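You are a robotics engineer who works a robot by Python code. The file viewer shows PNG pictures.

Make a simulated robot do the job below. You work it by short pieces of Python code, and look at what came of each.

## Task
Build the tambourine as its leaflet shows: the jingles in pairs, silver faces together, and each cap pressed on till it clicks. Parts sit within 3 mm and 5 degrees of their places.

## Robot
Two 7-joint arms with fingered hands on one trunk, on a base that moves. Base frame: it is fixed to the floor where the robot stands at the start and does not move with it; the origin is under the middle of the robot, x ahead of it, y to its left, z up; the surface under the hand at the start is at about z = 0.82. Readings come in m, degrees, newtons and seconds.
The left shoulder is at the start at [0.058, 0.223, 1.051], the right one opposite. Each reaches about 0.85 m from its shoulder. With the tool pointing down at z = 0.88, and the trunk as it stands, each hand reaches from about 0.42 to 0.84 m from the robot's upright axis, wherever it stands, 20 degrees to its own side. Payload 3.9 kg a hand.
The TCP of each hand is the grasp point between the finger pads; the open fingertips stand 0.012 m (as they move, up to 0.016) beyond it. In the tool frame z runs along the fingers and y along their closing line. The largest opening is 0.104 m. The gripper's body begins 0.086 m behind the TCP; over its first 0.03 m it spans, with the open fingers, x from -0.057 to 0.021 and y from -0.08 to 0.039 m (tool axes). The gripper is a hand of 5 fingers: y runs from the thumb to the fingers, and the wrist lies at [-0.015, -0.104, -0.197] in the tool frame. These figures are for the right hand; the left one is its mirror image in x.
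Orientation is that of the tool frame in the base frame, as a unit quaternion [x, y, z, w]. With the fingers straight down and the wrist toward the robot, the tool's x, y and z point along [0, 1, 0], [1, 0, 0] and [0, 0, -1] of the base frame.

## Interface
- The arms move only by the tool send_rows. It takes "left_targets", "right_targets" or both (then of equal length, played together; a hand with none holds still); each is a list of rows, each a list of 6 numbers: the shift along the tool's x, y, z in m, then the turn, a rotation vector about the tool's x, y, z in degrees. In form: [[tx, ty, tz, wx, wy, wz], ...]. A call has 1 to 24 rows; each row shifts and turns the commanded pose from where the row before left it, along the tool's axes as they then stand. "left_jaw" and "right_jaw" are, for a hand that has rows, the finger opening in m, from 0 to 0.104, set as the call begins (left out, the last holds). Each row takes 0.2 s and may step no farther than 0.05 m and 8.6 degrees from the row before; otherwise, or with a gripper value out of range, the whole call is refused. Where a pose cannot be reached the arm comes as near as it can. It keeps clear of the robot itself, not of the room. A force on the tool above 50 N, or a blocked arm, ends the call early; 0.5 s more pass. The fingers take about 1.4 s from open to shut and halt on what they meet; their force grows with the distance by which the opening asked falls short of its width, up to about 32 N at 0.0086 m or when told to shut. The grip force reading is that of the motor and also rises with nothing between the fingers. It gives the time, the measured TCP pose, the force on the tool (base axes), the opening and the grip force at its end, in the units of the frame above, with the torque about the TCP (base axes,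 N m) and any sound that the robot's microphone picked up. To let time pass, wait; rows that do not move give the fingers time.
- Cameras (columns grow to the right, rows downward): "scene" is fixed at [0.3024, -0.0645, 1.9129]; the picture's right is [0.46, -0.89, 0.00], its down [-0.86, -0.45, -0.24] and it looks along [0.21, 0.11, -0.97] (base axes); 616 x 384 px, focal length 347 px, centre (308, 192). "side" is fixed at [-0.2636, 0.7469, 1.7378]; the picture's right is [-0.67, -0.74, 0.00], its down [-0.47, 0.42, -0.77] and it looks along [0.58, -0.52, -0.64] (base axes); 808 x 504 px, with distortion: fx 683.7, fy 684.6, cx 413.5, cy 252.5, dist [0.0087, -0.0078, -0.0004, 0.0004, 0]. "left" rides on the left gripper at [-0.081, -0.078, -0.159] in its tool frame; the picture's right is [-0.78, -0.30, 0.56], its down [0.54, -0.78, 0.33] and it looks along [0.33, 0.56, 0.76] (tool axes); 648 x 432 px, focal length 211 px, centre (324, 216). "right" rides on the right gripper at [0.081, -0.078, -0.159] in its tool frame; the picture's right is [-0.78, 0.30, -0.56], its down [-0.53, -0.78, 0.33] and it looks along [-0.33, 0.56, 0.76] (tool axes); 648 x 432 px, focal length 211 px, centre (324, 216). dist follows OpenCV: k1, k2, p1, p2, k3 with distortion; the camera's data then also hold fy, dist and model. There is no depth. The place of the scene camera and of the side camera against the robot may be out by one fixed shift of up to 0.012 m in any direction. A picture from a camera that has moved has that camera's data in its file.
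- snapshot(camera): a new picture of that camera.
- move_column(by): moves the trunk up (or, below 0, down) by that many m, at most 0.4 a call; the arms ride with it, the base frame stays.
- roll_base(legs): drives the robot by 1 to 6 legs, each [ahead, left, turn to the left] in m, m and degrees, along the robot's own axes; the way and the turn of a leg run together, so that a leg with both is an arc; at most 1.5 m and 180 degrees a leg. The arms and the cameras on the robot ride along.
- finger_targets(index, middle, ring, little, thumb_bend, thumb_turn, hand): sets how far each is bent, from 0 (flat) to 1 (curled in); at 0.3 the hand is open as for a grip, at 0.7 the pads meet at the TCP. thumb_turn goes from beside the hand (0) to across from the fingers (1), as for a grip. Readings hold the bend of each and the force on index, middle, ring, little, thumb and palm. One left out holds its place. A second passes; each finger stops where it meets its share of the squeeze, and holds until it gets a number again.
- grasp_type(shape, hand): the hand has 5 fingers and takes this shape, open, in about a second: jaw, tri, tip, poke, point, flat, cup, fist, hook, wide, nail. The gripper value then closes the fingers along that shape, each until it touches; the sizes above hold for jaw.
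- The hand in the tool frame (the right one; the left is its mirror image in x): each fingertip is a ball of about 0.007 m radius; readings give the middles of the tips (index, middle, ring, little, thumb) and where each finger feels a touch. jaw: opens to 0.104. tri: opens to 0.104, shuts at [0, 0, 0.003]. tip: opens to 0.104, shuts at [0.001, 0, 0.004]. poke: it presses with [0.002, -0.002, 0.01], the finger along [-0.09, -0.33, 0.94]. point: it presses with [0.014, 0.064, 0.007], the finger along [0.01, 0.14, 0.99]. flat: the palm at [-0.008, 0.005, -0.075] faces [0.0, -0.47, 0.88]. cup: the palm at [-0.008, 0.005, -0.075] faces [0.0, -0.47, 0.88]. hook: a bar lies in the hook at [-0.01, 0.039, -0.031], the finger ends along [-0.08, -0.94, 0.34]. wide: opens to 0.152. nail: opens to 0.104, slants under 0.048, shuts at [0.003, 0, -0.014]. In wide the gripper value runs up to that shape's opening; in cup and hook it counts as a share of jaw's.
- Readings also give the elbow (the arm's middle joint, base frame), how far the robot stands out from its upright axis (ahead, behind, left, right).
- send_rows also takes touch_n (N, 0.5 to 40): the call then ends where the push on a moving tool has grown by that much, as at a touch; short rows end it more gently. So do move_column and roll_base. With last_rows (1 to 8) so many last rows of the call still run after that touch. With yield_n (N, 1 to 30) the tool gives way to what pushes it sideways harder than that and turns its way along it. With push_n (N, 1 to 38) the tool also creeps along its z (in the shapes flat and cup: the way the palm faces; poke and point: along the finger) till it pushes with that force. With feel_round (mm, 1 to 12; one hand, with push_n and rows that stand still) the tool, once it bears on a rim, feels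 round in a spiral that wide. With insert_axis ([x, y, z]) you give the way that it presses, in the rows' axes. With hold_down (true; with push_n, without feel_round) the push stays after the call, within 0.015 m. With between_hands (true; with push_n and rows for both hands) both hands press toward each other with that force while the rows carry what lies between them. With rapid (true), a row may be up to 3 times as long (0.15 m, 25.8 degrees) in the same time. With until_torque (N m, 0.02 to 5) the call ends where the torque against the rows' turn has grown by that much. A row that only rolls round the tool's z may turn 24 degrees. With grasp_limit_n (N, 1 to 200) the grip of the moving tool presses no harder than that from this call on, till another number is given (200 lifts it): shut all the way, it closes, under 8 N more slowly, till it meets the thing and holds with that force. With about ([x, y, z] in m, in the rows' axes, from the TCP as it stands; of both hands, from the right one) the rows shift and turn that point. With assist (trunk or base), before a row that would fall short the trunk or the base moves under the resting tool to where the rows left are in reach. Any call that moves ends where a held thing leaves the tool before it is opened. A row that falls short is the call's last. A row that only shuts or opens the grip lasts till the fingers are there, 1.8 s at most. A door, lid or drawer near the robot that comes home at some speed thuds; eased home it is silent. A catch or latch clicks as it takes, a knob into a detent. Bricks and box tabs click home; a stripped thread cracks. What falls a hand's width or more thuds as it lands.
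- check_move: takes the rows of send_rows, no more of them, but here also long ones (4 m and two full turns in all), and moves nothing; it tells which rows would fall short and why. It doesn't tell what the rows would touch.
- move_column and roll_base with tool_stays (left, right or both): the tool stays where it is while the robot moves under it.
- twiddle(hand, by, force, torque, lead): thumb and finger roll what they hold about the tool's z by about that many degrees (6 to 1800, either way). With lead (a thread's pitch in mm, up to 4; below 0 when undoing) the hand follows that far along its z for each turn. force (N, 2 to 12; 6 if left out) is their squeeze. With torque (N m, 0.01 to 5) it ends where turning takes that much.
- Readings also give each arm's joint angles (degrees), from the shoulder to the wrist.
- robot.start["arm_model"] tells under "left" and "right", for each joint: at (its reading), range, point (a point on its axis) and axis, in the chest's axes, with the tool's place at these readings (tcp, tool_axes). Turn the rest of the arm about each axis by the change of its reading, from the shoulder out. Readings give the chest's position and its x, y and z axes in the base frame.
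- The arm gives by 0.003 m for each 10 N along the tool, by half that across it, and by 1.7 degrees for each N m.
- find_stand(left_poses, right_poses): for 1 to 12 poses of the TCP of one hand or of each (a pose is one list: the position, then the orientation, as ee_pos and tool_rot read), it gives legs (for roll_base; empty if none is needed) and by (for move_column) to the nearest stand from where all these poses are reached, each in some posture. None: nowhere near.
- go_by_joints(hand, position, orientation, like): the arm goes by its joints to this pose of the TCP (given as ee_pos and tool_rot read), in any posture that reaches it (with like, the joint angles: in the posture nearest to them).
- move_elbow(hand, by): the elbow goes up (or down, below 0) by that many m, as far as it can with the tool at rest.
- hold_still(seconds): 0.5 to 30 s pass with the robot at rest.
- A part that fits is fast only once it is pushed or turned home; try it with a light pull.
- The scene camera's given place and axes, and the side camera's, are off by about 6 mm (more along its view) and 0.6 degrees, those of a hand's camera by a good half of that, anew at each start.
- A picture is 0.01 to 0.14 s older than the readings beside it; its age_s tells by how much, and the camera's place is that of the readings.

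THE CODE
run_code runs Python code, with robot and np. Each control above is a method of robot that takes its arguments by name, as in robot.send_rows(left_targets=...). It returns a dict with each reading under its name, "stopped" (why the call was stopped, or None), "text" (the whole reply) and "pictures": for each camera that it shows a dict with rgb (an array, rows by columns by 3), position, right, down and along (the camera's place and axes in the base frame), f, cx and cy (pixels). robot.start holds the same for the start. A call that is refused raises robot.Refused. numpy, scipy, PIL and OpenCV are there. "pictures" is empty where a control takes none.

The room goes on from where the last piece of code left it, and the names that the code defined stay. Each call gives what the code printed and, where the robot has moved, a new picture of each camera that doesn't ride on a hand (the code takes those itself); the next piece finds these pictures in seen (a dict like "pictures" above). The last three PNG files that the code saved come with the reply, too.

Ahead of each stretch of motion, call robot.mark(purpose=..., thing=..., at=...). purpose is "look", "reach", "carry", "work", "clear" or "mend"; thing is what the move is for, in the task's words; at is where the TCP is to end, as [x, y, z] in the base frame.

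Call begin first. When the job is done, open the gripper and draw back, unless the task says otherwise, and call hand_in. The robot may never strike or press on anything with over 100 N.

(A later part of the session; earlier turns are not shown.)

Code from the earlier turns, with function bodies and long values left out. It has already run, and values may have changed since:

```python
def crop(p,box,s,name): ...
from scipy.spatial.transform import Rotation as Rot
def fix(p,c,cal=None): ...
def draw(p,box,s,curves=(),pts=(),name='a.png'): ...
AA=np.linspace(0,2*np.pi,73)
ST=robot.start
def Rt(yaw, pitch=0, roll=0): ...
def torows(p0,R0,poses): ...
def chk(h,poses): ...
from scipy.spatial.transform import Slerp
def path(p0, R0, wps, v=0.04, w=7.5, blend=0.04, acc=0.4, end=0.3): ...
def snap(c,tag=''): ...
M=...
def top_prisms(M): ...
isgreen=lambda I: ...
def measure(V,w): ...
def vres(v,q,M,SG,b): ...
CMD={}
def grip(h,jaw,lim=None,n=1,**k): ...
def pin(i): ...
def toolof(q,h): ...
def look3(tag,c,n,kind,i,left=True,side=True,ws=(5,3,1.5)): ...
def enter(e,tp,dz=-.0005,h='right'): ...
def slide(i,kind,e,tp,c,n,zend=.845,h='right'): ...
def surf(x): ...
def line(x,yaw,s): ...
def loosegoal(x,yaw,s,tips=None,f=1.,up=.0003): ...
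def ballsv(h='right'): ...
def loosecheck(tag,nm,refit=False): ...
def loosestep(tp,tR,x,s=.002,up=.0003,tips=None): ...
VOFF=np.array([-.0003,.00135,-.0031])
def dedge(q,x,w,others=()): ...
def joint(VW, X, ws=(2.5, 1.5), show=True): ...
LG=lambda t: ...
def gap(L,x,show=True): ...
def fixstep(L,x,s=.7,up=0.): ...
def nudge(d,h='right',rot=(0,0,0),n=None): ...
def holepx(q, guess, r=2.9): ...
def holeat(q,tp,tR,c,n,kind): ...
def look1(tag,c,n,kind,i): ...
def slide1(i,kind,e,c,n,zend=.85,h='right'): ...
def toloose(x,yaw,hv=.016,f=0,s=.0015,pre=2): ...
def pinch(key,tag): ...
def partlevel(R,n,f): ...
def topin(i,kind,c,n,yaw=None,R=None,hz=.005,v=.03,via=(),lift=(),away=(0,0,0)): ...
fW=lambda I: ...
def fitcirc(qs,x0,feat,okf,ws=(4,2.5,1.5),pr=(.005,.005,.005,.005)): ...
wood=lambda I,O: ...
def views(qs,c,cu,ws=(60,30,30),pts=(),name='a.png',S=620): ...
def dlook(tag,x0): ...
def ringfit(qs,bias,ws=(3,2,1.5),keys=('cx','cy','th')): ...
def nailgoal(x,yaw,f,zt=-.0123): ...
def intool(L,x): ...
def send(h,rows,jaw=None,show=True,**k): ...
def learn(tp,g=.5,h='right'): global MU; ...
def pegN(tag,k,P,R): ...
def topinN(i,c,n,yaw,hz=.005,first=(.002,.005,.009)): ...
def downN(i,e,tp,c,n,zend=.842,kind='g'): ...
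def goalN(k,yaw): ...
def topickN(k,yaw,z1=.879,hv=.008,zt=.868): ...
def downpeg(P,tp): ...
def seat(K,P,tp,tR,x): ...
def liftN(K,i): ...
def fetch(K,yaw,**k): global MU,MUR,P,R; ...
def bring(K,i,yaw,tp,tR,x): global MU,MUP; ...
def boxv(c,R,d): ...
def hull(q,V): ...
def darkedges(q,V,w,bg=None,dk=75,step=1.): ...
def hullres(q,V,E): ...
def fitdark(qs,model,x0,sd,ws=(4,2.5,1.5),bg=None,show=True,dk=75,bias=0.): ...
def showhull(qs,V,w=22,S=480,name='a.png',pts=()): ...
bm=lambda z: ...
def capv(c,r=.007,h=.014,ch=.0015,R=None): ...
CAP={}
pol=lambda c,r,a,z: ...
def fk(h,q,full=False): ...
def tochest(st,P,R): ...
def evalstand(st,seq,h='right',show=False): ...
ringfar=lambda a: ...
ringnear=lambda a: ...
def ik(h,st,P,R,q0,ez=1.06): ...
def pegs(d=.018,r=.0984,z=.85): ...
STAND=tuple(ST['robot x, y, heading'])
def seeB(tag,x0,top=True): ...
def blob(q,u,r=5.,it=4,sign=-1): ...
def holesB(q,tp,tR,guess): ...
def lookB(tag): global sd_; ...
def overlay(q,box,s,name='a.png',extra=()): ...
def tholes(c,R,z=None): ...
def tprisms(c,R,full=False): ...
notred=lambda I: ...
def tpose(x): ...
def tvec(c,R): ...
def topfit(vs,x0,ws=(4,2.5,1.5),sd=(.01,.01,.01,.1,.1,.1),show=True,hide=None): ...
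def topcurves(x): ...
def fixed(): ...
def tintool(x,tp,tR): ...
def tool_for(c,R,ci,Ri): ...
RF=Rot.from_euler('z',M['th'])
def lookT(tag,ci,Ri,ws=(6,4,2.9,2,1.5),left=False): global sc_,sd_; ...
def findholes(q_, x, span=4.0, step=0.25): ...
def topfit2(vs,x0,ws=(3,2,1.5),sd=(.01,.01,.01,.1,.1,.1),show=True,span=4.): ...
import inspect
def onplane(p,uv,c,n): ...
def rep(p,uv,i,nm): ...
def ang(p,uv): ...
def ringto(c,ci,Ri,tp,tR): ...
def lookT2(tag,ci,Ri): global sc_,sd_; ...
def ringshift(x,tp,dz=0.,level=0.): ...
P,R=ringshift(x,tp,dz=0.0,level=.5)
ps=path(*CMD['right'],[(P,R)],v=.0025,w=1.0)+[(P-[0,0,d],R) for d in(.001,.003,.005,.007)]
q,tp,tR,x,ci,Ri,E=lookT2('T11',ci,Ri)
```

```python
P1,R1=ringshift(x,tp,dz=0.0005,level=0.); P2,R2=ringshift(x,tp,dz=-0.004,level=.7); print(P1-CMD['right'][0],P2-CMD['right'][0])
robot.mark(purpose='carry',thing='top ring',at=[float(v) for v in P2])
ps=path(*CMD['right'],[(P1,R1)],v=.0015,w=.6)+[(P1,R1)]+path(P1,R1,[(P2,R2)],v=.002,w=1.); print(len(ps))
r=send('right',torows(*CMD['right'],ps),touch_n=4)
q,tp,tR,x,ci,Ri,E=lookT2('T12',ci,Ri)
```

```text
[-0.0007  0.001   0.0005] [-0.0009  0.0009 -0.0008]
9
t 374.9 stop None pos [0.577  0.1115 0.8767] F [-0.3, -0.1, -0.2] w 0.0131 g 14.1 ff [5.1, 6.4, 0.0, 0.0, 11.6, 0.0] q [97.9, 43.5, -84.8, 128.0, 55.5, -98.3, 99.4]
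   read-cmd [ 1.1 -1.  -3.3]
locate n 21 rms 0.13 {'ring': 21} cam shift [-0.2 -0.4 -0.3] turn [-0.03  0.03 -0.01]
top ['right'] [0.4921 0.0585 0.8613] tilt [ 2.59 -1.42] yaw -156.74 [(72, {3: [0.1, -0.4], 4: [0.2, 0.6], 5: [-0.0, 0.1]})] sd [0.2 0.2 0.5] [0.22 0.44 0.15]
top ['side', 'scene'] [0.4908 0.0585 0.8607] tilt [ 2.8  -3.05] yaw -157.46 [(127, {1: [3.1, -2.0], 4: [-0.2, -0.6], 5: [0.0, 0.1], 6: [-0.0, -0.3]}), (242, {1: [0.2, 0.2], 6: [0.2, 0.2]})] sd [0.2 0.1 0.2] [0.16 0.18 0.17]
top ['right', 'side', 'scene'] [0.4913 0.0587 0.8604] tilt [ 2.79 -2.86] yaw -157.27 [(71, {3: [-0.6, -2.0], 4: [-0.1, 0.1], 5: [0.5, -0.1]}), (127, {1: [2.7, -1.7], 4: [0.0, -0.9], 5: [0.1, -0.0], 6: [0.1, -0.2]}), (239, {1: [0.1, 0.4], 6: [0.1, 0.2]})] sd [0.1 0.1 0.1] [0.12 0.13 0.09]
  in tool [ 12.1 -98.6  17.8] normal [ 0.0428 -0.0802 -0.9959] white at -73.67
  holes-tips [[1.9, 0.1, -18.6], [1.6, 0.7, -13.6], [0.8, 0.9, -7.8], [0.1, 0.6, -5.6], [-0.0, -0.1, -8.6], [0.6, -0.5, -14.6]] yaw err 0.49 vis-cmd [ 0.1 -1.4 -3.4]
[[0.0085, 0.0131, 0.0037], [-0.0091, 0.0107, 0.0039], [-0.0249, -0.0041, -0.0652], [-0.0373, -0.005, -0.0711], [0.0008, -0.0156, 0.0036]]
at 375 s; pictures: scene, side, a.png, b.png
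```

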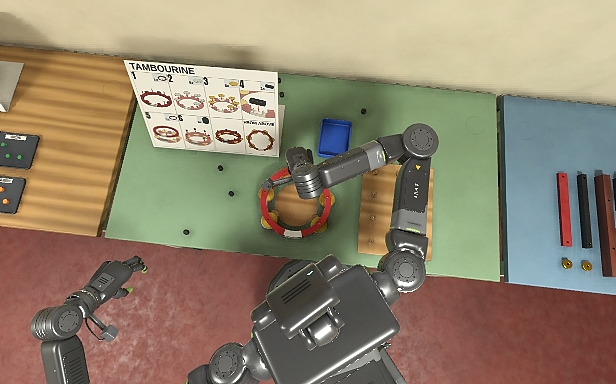

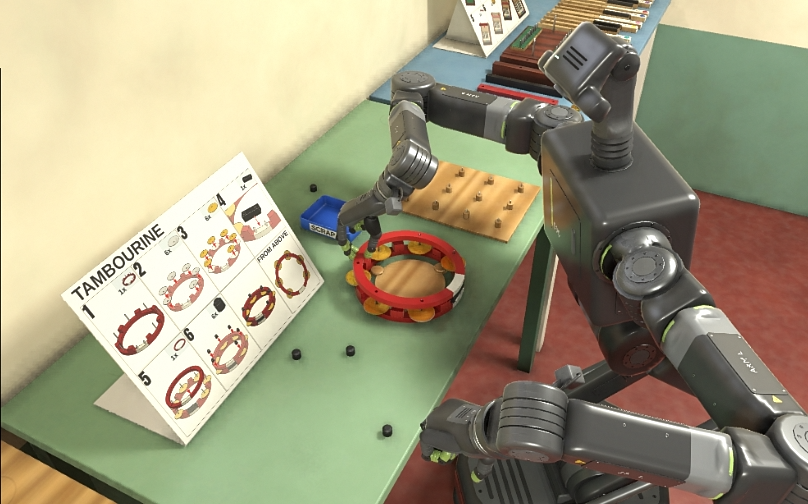

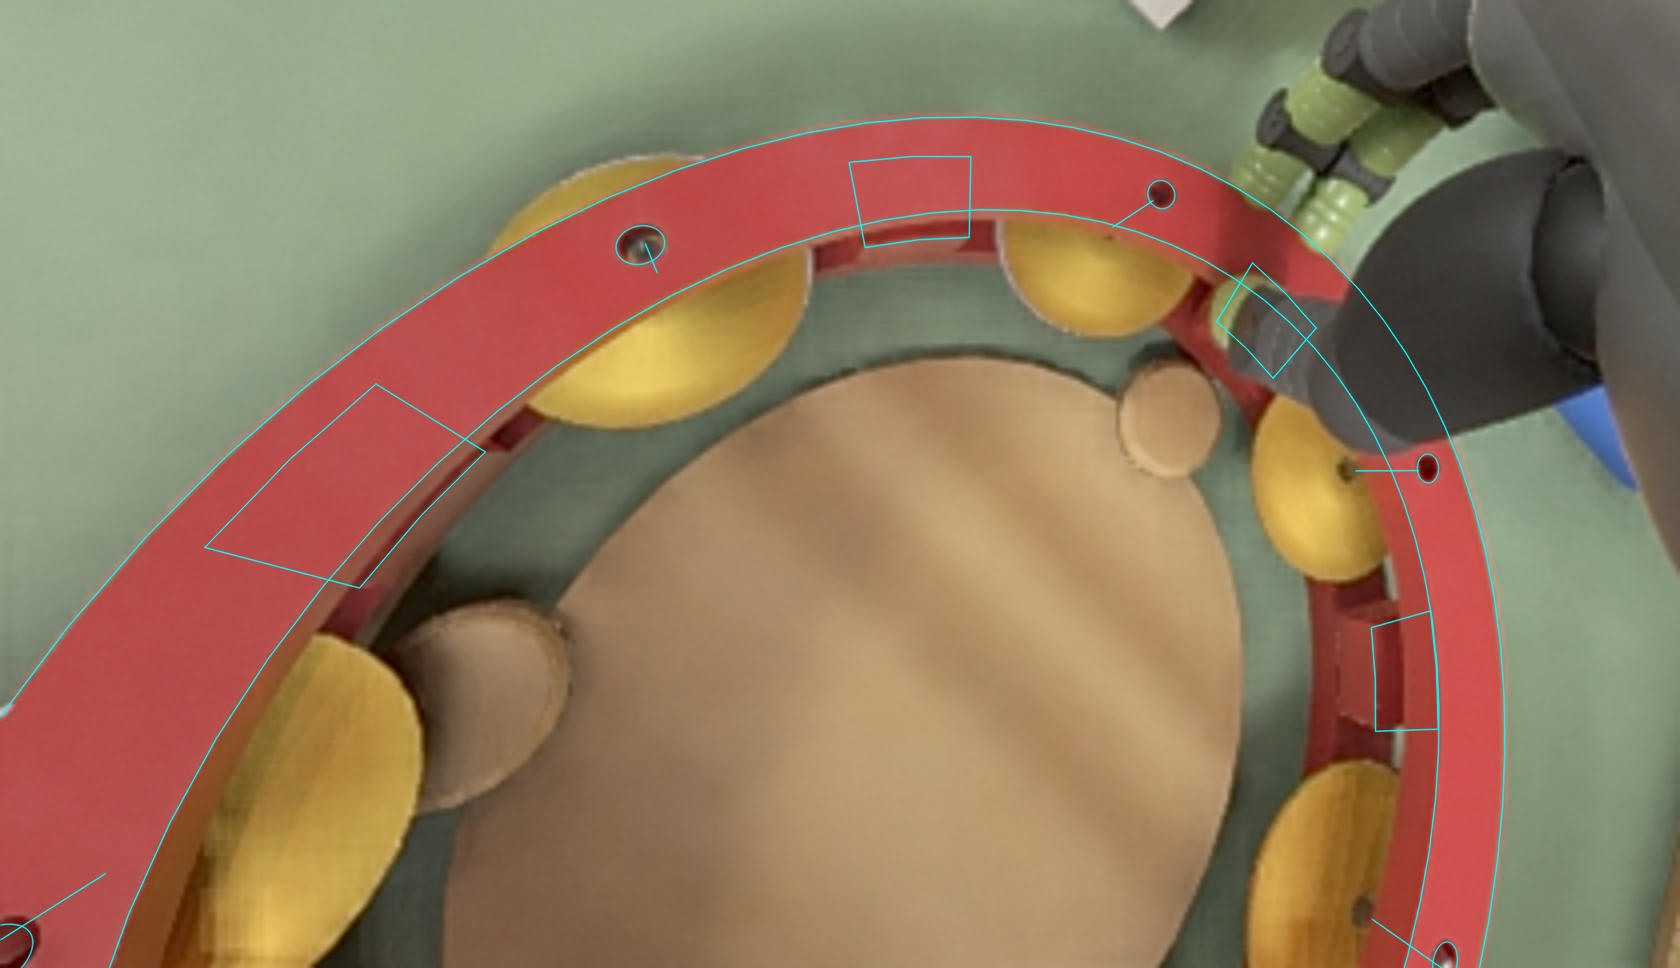

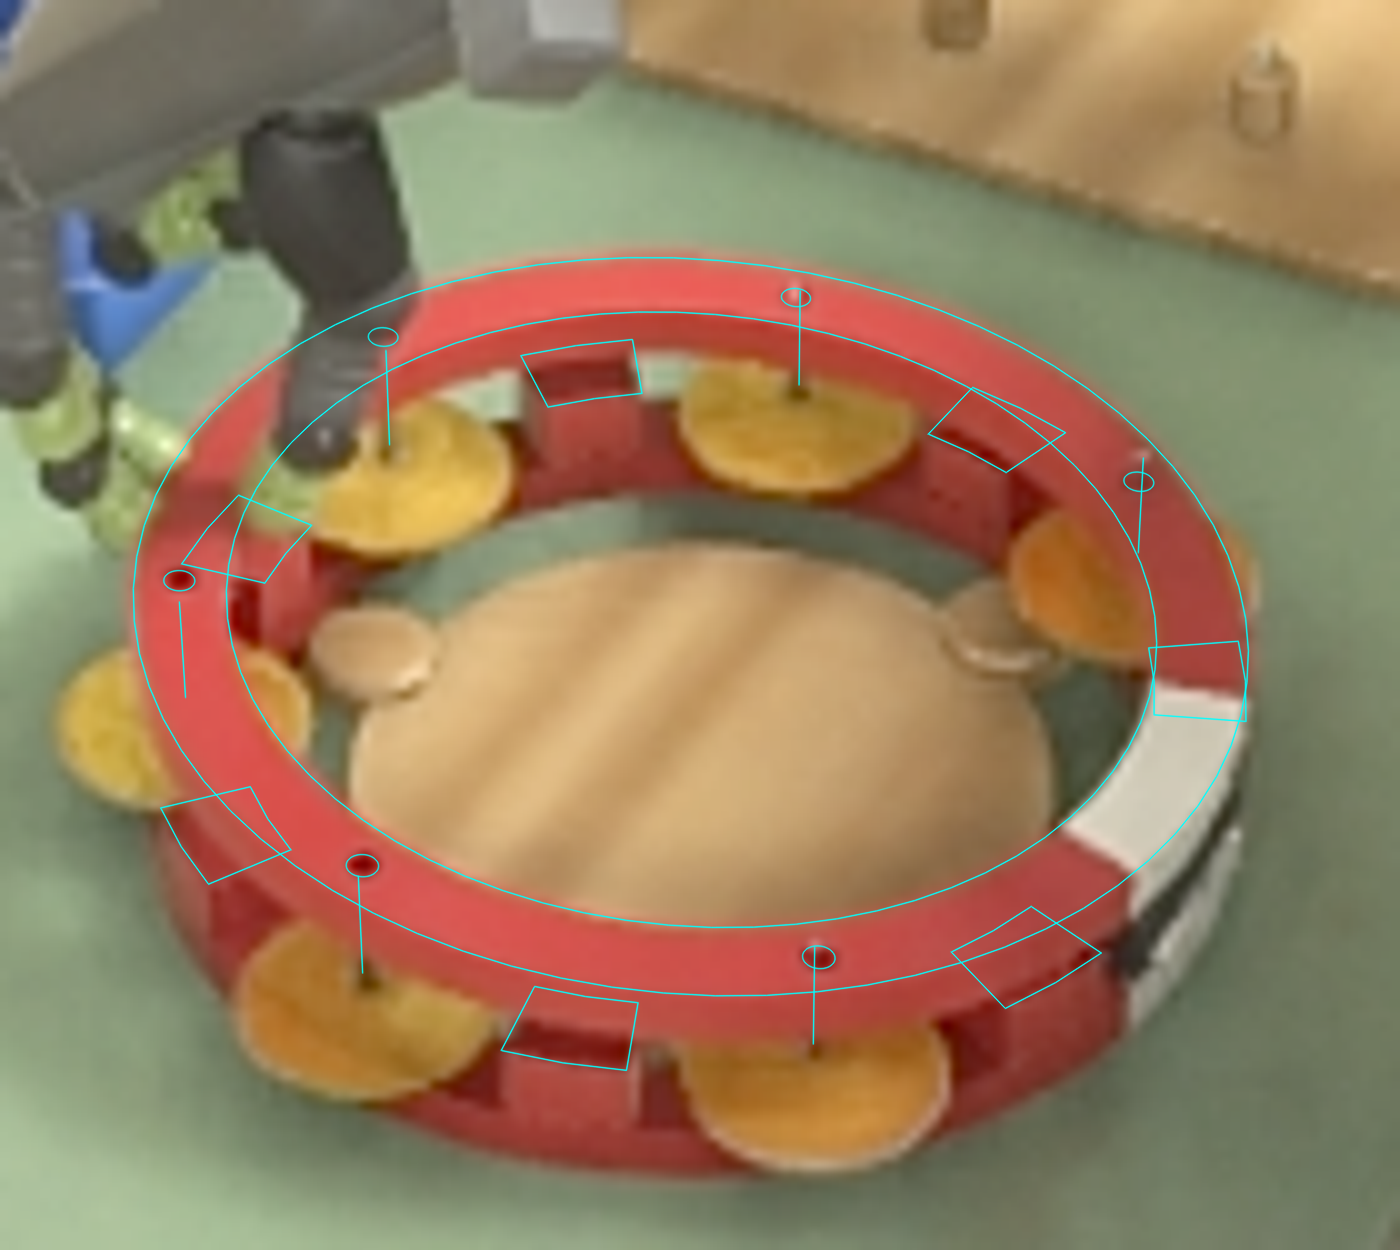

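```python
P2,R2=ringshift(x,tp,dz=.8515-x[2],level=1.); p0,R0=CMD['right']; R2=Slerp([0,1],Rot.concatenate([R0,R2]))(.6); P2[:2]=p0[:2]+.5*(P2-p0)[:2]; print(P2-p0)
robot.mark(purpose='carry',thing='top ring',at=[float(v) for v in P2])
ps=path(p0,R0,[(P2,R2)],v=.003,w=1.,acc=.6,end=.4)+[(P2-[0,0,.001],R2),(P2-[0,0,.002],R2)]; print(len(ps))
r=send('right',torows(p0,R0,ps),touch_n=4)
q,tp,tR,x,ci,Ri,E=lookT2('T13',ci,Ri)
```

```text
[ 0.0001 -0.0001 -0.0158]
9
t 377.6 stop stopped in row 9 (right hand): the force on the tool changed by as much as was asked; the commanded pose now lies on the row's line, as far along as the tool got pos [0.576  0.1111 0.8627] F [-0.3, -0.1, 0.1] w 0.0131 g 13.8 ff [5.4, 6.3, 0.0, 0.1, 11.5, 0.1] q [97.4, 44.0, -86.4, 126.7, 56.2, -95.9, 99.2]
   read-cmd [0. 0. 0.]
locate n 20 rms 0.15 {'ring': 20} cam shift [ 0.9 -0.3  0.4] turn [-0.04 -0.08  0.02]
top ['right'] [0.4917 0.0583 0.8535] tilt [-0.59  1.58] yaw -156.71 [(75, {3: [0.2, -5.7], 4: [1.8, 0.0], 5: [-0.1, -0.1]})] sd [0.3 0.3 0.7] [0.3  0.64 0.22]
top ['side', 'scene'] [0.4906 0.0581 0.8533] tilt [ 0.23 -0.  ] yaw -157.76 [(113, {1: [3.2, -2.3], 2: [0.1, -3.1], 4: [-0.3, -0.7], 5: [0.1, -0.6], 6: [0.1, -1.9]}), (238, {1: [-0.0, -0.2], 4: [-0.8, -1.3]})] sd [0.2 0.1 0.3] [0.19 0.21 0.15]
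top ['right', 'side', 'scene'] [0.4909 0.0582 0.8529] tilt [0.07 0.23] yaw -157.39 [(76, {3: [-0.3, -6.0], 4: [0.8, -0.7], 5: [-0.2, -0.1]}), (114, {1: [3.4, -2.0], 2: [0.5, -3.1], 4: [-0.2, -1.3], 5: [-0.1, -0.9], 6: [-0.0, -1.9]}), (233, {1: [-0.2, 0.1], 4: [-0.6, -1.3]})] sd [0.1 0.1 0.2] [0.14 0.14 0.09]
  in tool [ 12.3 -98.8  14.5] normal [ 0.0457 -0.0483 -0.9978] white at -73.49
  holes-tips [[1.1, -0.5, -20.1], [1.0, 0.1, -20.4], [0.5, 0.3, -20.5], [0.0, 0.1, -20.3], [-0.1, -0.4, -19.9], [0.2, -0.9, -19.7]] yaw err 0.37 vis-cmd [ 0.  -1.4 -1. ]
[[0.0085, 0.0131, 0.0037], [-0.0091, 0.0107, 0.0039], [-0.0249, -0.0041, -0.0652], [-0.0373, -0.005, -0.0711], [0.0005, -0.015, 0.0026]]
at 378 s; pictures: scene, side, a.png, b.png
```

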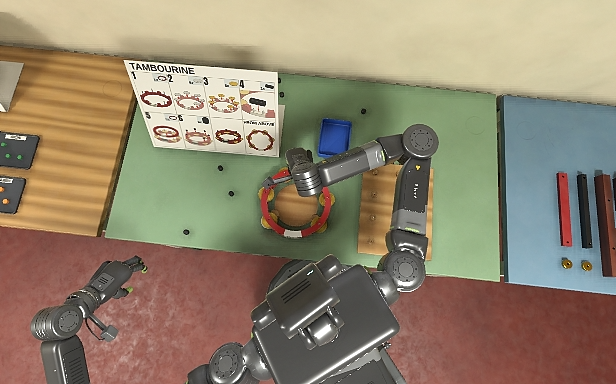

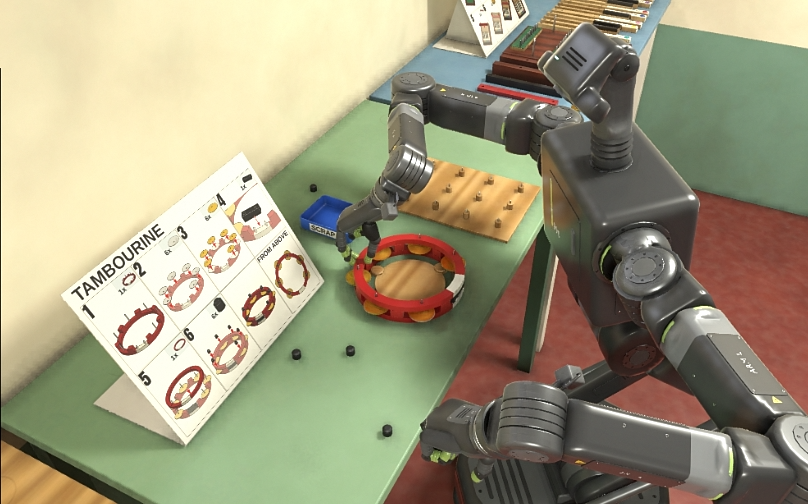

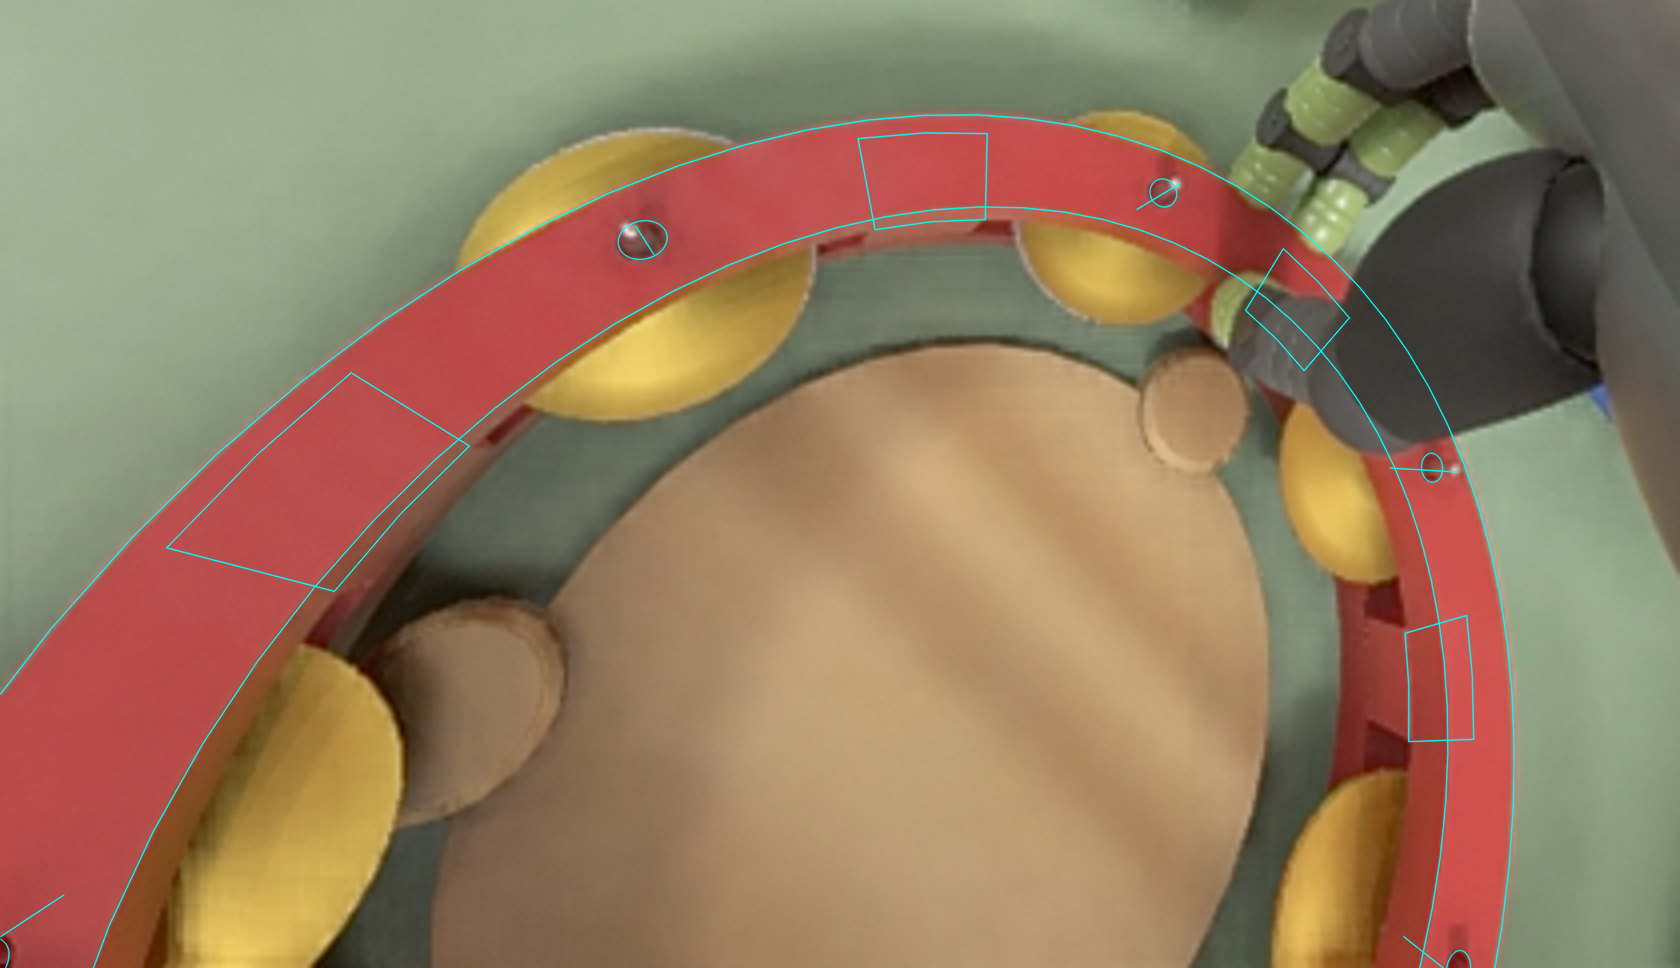

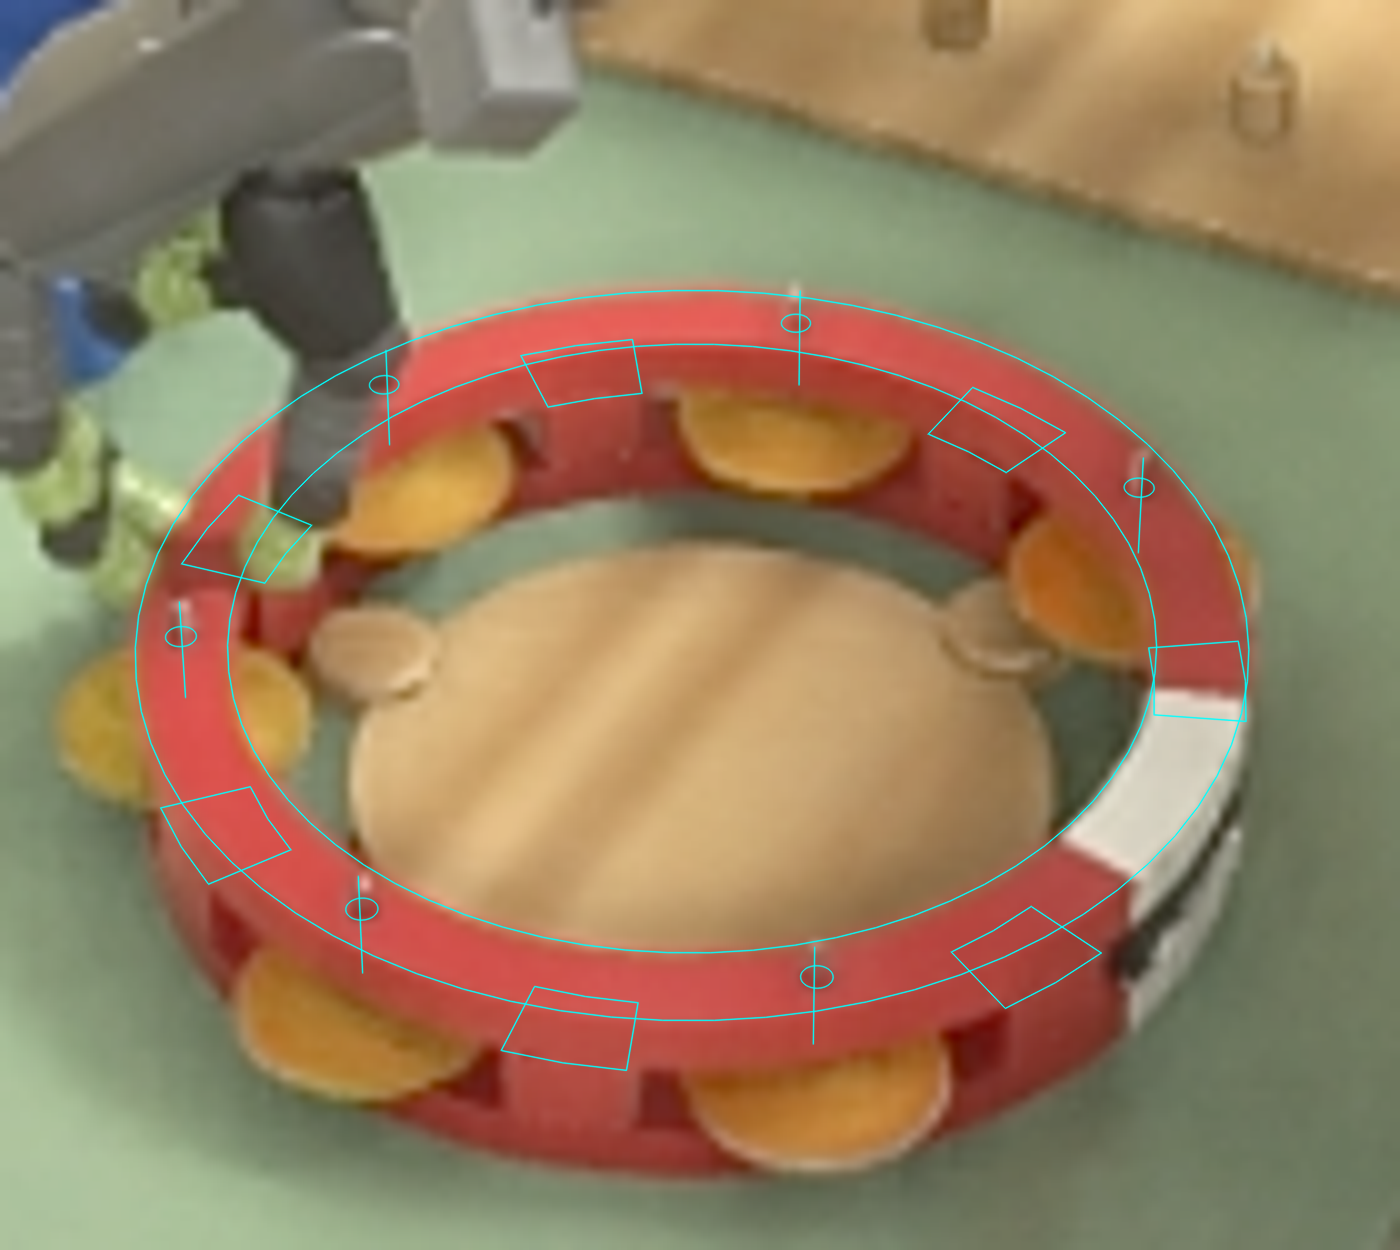

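```python
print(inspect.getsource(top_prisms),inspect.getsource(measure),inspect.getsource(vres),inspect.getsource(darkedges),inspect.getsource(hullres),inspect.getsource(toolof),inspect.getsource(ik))
print(CAP)
for i,rl in((2,0),(3,0),(3,-10),(4,0),(4,-35)):
    print(i,rl,[(y,round(evalstand(STAND,[('a',(pin(i)+[0,0,.02],Rt(y,0,rl))),('b',(pin(i),Rt(y,0,rl)))],'right')[0])) for y in range(-15,181,15)])
```

```text
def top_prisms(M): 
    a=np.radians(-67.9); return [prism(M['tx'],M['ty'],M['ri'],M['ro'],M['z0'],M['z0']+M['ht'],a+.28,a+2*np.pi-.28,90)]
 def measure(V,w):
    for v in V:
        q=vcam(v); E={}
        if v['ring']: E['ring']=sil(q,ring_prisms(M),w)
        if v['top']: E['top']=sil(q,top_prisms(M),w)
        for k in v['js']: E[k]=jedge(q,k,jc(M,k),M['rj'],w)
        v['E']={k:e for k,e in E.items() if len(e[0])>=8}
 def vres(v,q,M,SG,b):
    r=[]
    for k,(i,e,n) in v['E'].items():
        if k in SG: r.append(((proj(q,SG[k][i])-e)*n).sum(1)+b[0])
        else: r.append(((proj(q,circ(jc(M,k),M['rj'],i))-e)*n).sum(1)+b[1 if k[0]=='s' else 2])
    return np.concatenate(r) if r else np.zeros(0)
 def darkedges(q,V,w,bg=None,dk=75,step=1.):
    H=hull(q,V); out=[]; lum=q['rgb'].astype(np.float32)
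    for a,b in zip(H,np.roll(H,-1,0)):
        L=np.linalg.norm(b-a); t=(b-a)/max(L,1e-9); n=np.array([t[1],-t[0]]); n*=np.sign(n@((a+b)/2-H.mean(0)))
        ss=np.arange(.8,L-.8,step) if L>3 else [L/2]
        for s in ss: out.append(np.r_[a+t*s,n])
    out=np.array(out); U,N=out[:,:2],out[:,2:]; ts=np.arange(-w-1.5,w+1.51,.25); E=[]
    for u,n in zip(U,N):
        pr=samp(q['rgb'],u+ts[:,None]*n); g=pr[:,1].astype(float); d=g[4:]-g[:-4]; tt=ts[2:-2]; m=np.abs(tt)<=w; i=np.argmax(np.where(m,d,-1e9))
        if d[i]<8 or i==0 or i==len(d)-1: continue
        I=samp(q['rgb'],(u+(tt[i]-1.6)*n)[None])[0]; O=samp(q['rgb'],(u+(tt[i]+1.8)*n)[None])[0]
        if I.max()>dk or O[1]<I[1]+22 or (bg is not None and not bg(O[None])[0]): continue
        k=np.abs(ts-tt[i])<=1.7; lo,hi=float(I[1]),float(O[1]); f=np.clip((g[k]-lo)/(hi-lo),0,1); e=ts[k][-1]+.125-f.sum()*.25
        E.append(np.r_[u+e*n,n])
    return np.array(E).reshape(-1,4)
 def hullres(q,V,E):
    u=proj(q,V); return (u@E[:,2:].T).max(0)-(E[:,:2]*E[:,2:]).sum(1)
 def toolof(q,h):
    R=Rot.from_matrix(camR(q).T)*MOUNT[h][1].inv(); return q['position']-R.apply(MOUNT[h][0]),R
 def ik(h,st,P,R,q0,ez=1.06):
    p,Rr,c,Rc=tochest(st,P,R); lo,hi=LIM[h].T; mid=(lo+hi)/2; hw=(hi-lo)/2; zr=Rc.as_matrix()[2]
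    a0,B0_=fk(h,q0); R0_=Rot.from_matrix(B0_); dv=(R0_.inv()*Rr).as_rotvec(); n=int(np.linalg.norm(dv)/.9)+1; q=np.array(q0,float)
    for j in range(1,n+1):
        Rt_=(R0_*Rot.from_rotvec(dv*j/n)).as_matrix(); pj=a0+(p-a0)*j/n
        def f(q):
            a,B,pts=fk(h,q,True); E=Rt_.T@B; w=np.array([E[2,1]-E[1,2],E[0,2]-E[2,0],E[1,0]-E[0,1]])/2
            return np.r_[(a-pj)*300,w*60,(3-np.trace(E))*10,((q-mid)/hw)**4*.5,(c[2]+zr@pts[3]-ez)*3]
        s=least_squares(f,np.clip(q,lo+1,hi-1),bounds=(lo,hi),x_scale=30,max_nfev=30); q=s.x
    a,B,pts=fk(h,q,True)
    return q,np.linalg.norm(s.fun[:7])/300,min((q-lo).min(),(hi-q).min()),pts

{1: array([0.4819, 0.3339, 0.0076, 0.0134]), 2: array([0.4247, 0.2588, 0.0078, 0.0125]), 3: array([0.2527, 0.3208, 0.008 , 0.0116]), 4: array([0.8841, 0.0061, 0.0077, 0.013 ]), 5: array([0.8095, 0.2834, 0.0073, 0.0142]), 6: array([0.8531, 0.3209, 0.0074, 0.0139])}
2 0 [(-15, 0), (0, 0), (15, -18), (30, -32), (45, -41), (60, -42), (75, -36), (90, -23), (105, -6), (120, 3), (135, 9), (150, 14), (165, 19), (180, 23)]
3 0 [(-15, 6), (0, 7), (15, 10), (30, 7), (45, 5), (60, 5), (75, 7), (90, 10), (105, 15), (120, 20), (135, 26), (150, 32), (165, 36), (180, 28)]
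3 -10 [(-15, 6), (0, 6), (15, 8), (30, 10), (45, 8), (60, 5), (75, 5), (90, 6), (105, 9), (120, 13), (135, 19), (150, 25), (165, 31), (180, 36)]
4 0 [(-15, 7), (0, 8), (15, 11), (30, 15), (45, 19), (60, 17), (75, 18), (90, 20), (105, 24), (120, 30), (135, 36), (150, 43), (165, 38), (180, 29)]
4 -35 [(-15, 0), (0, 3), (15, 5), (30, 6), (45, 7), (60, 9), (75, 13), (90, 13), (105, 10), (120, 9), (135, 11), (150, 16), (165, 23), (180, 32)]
at 378 s; pictures: none, as the robot has not moved
```

```python
p0,R0=CMD['right']; robot.mark(purpose='clear',thing='top ring',at=[float(v) for v in p0+[0,0,.03]])
GC=np.array([-.0002,.0026,0]); Rk=Rt(90); Pk=np.r_[CAP[4][:2],.853]-Rk.apply(GC)
ps=path(p0,R0,[(p0+[0,0,.045],R0),(Pk+[-.02,0,.05],Rt(88)),(Pk,Rk)],v=.04,w=7,blend=.03,acc=.25,end=.2); print(len(ps),chk('right',ps)[:200])
r=grip('right',.032)
robot.mark(purpose='reach',thing='cap',at=[float(v) for v in Pk])
r=send('right',torows(*CMD['right'],ps))
p=snap('right','C4a'); sd_,sc_=fixed(); crop(p,(0,0,648,432),2.4,'a.png'); crop(sd_,(340,205,480,330),10,'b.png'); crop(sc_,(250,155,345,250),12,'c.png')
```

```text
14 every row is in reach
right fingertips at the last pose, as now bent (base frame): [[0.875, 0.016, 0.848], [0.893, 0.014, 0.848], [0.909, -0.001, 0.917], [0.921, -0.002, 0.923], [0.884, -0.012, 0.849]
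t 379.1 stop None pos [0.5759 0.1112 0.8626] F [-0.6, 0.5, -0.1] w 0.0325 g 0.0 ff [0.0, 0.0, 0.1, 0.0, 0.1, 0.0] q [97.4, 44.0, -86.4, 126.7, 56.2, -95.8, 99.2]
   read-cmd [-0.1 -1.1 -0.1]
   tips [0.0081, 0.023, 0.0039] [-0.0083, 0.0238, 0.0042] [0.0006, -0.0228, 0.0027] []
t 383.1 stop None pos [0.8826 0.0018 0.8513] F [-0.8, -0.7, -0.1] w 0.0326 g 0.0 ff [0.0, 0.1, 0.0, 0.0, 0.1, 0.0] q [90.7, 76.4, -79.5, 81.8, 106.4, -59.3, -32.6]
   read-cmd [-1.3 -1.7 -1.7]
at 383 s; pictures: scene, side, a.png, b.png, c.png
```

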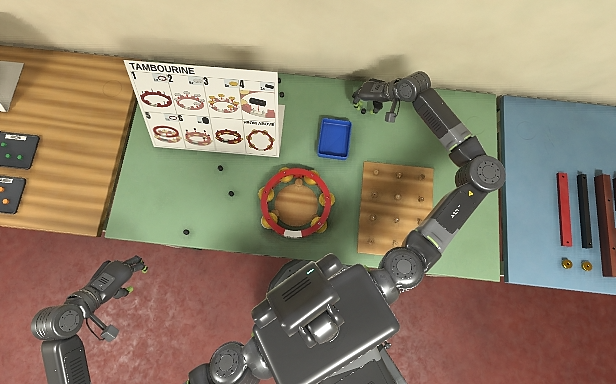

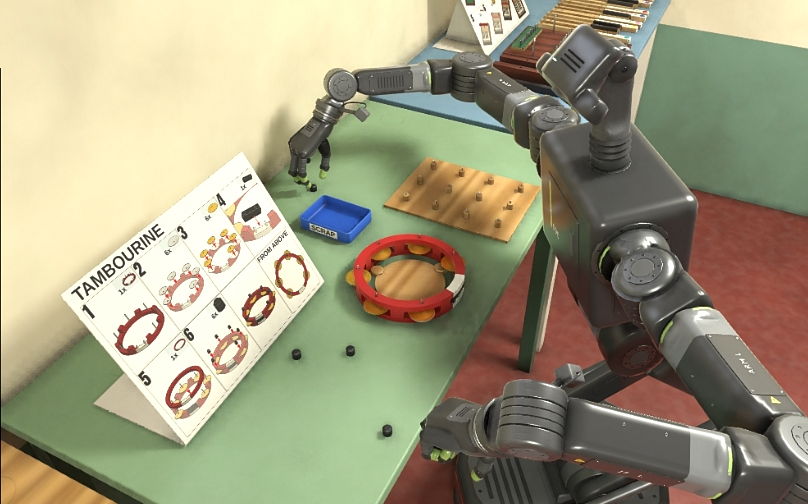

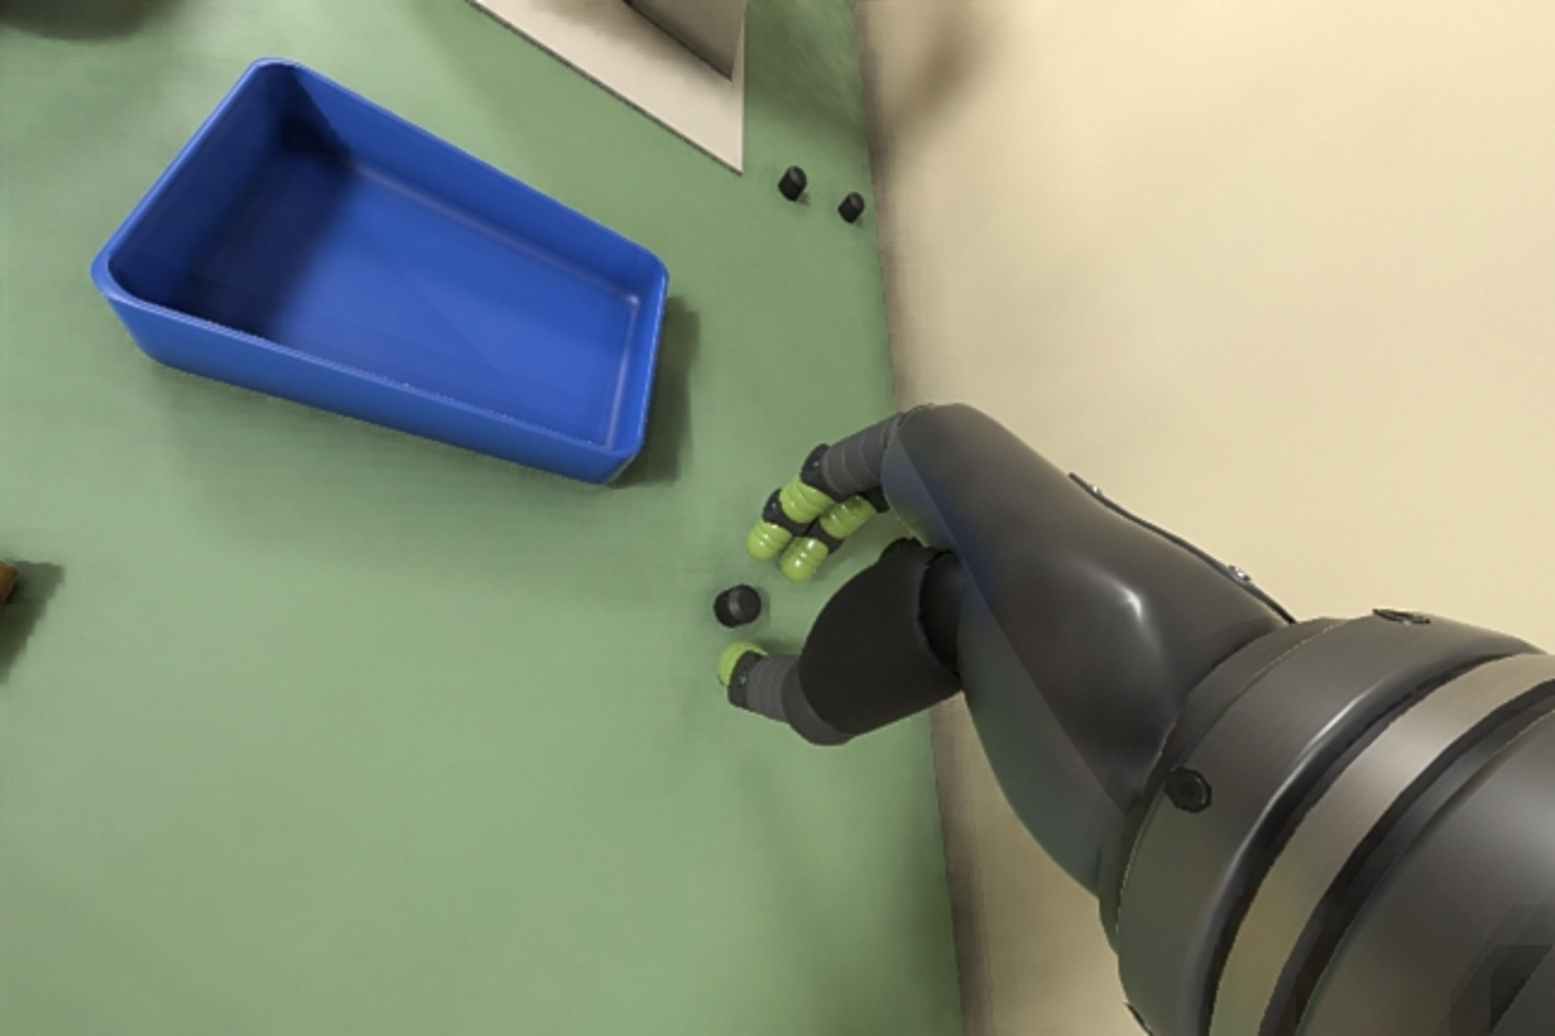

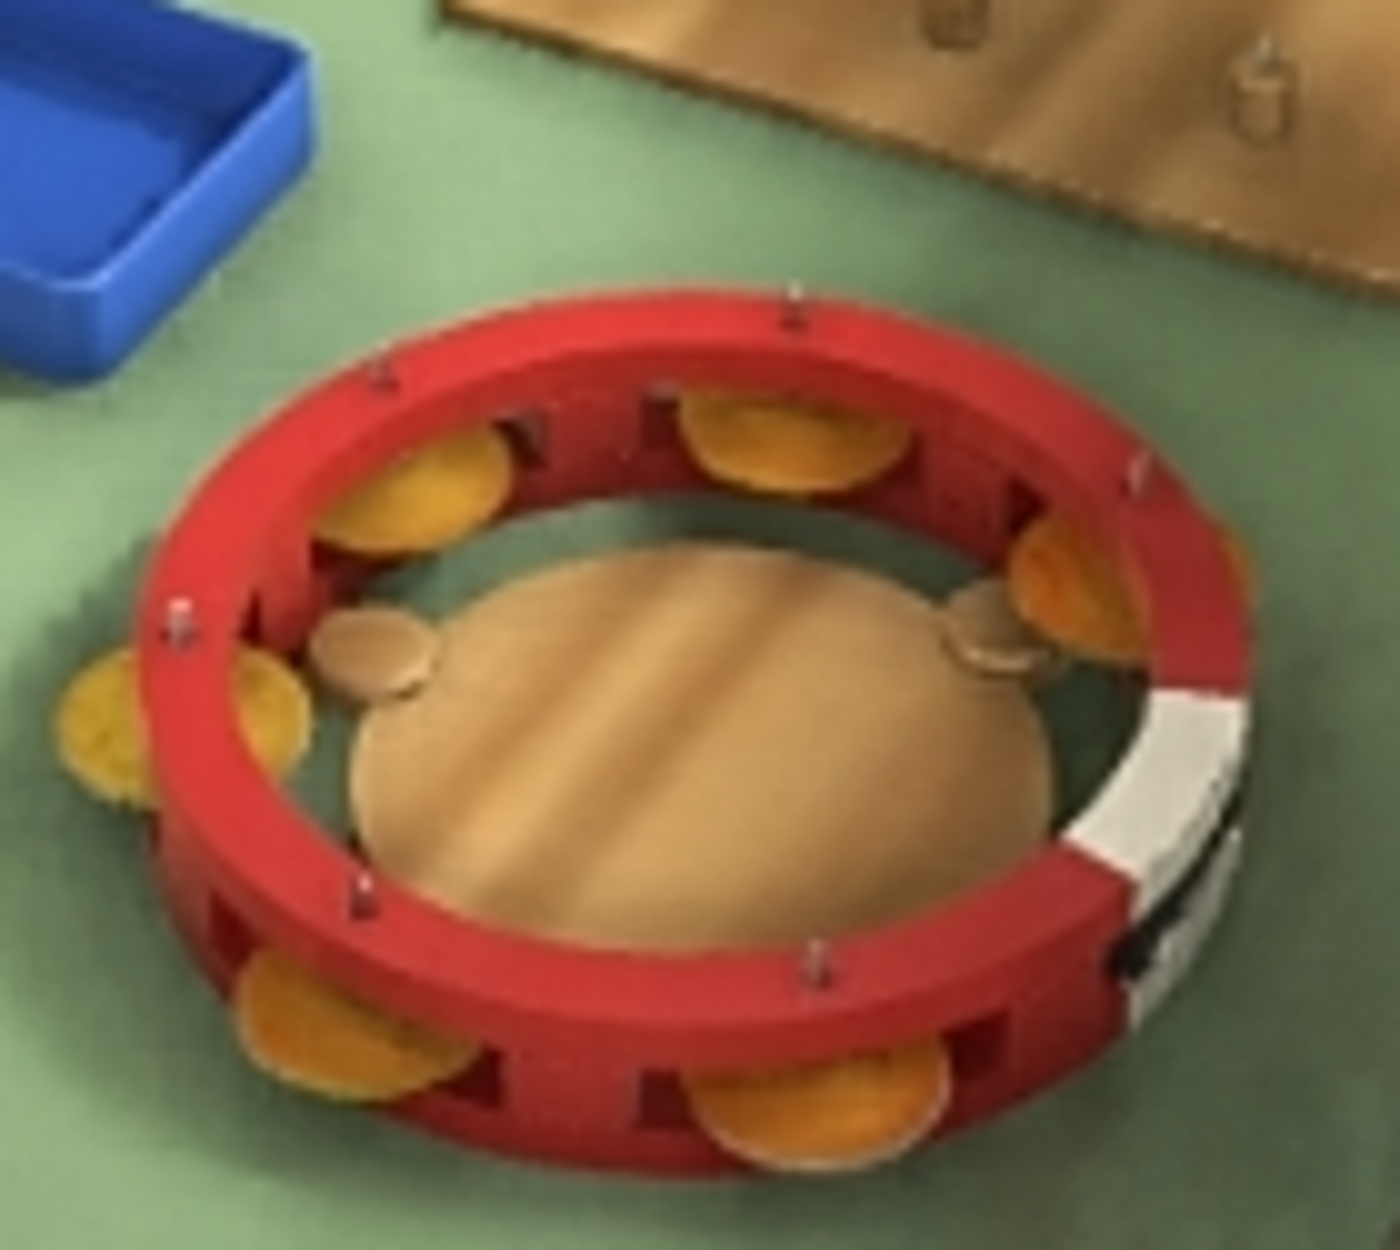

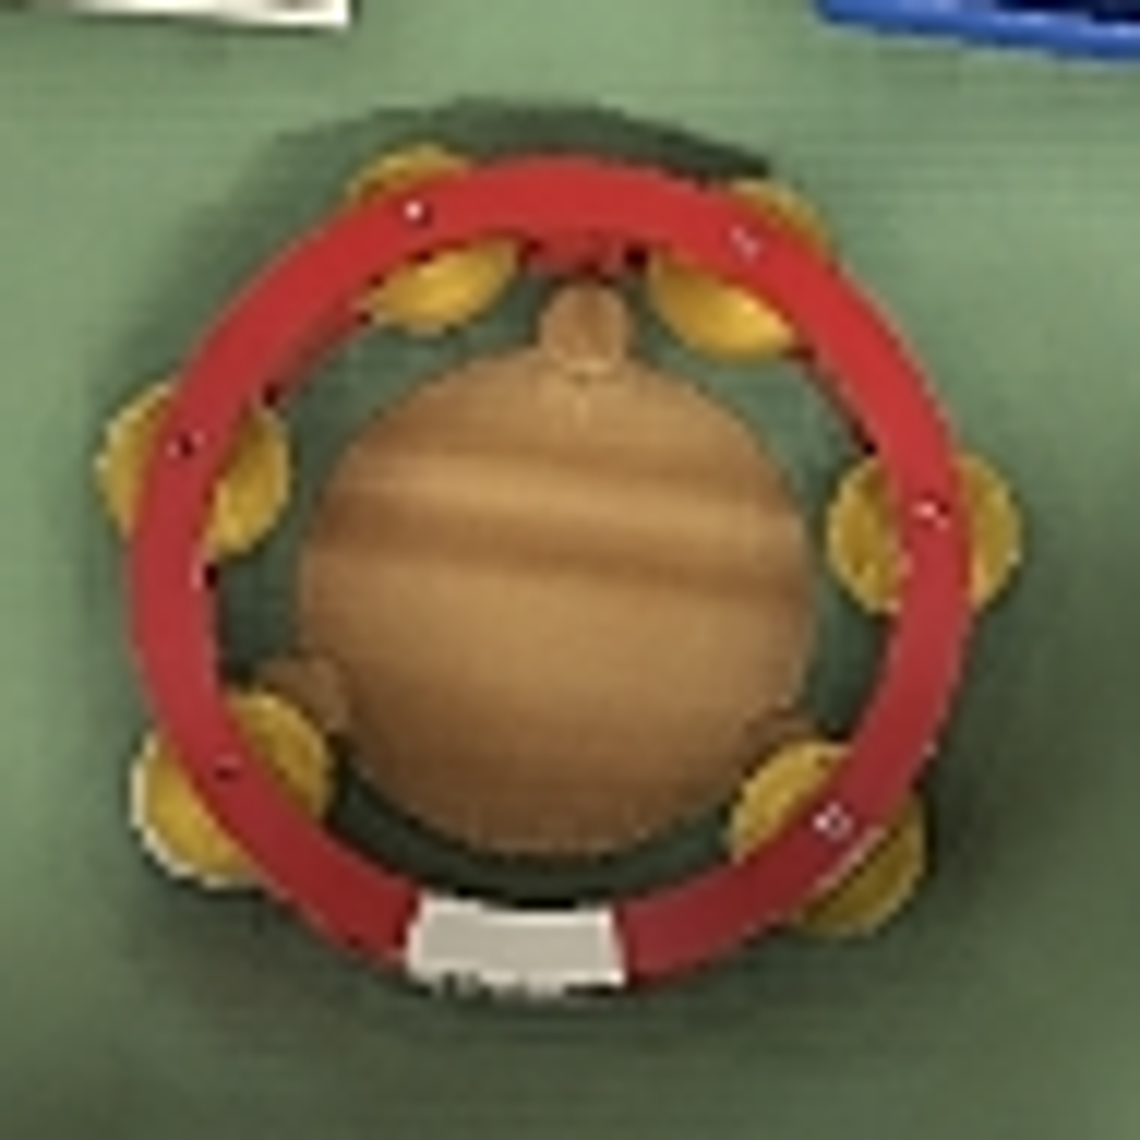

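```python
q=fix(p,'right'); tp,tR=toolof(q,'right'); print(tp,tp-CMD['right'][0],(tR*Rk.inv()).as_rotvec(degrees=True))
z0=M['z0']
# cap shape from the close views of c1, c2
qs=[LG(t)['q'] for t in('t_a','t_b','T9','T12')]
for k in(1,2):
    y=fitdark(qs+[sd_,sc_],lambda y:capv([y[0],y[1],z0],y[2],y[3],y[4]),np.r_[CAP[k][:2],.0075,.013,.002],[.005,.005,.002,.003,.002],ws=(5,3,2,1.5),bg=isgreen)
    CAP[k]=y
crop(qs[0],(0,60,130,200),9,'b.png')
y=fitdark([q],lambda y:capv([y[0],y[1],z0],*CAP[2][2:5]),CAP[4][:2],[.005,.005],ws=(5,3,2,1.5),bg=isgreen); print('in tool',tR.inv().apply(np.r_[y,z0]-tp)*1000)
y2=fitdark([q,sd_,sc_],lambda y:capv([y[0],y[1],z0],*y[2:5]),np.r_[y,CAP[2][2:5]],[.005,.005,.002,.002,.002],ws=(3,2,1.5),bg=isgreen)
def capcur(c,d,R=None):
    R=R or Rot.identity(); return [np.asarray(c)+R.apply(np.c_[r*np.cos(AA),r*np.sin(AA),np.full(len(AA),z)]) for r,z in((d[0],0),(d[0],d[1]-d[2]),(d[0]-d[2],d[1]))]
tips=tp+tR.apply(np.array(ST['right_fingertips'])[[0,1,4]]+VOFF)
draw(q,(280,205,360,295),14,capcur(np.r_[y,z0],CAP[2][2:5]),[tips],name='a.png');
```

```text
[0.8856 0.0013 0.8529] [ 0.0017 -0.0023 -0.0001] [-0.1384 -0.3668  0.0029]
fit [0.482  0.335  0.0078 0.014  0.0026] [59, 59, 59, 63, 46, 42] rms 0.33 sd [0.  0.1 0.  1.4 1.5]
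fit [0.4245 0.2593 0.0078 0.0134 0.0018] [59, 58, 59, 64, 45, 42] rms 0.34 sd [0.  0.1 0.  1.7 1.7]
fit [0.886  0.0076] [50] rms 0.09 sd [0.1 0.1]
in tool [-0.1897  6.3629 28.4789]
fit [0.8856 0.0072 0.0078 0.0127 0.0005] [50, 47, 41] rms 0.39 sd [0.2 0.1 0.1 1.2 1.3]
at 383 s; pictures: b.png, a.png
```

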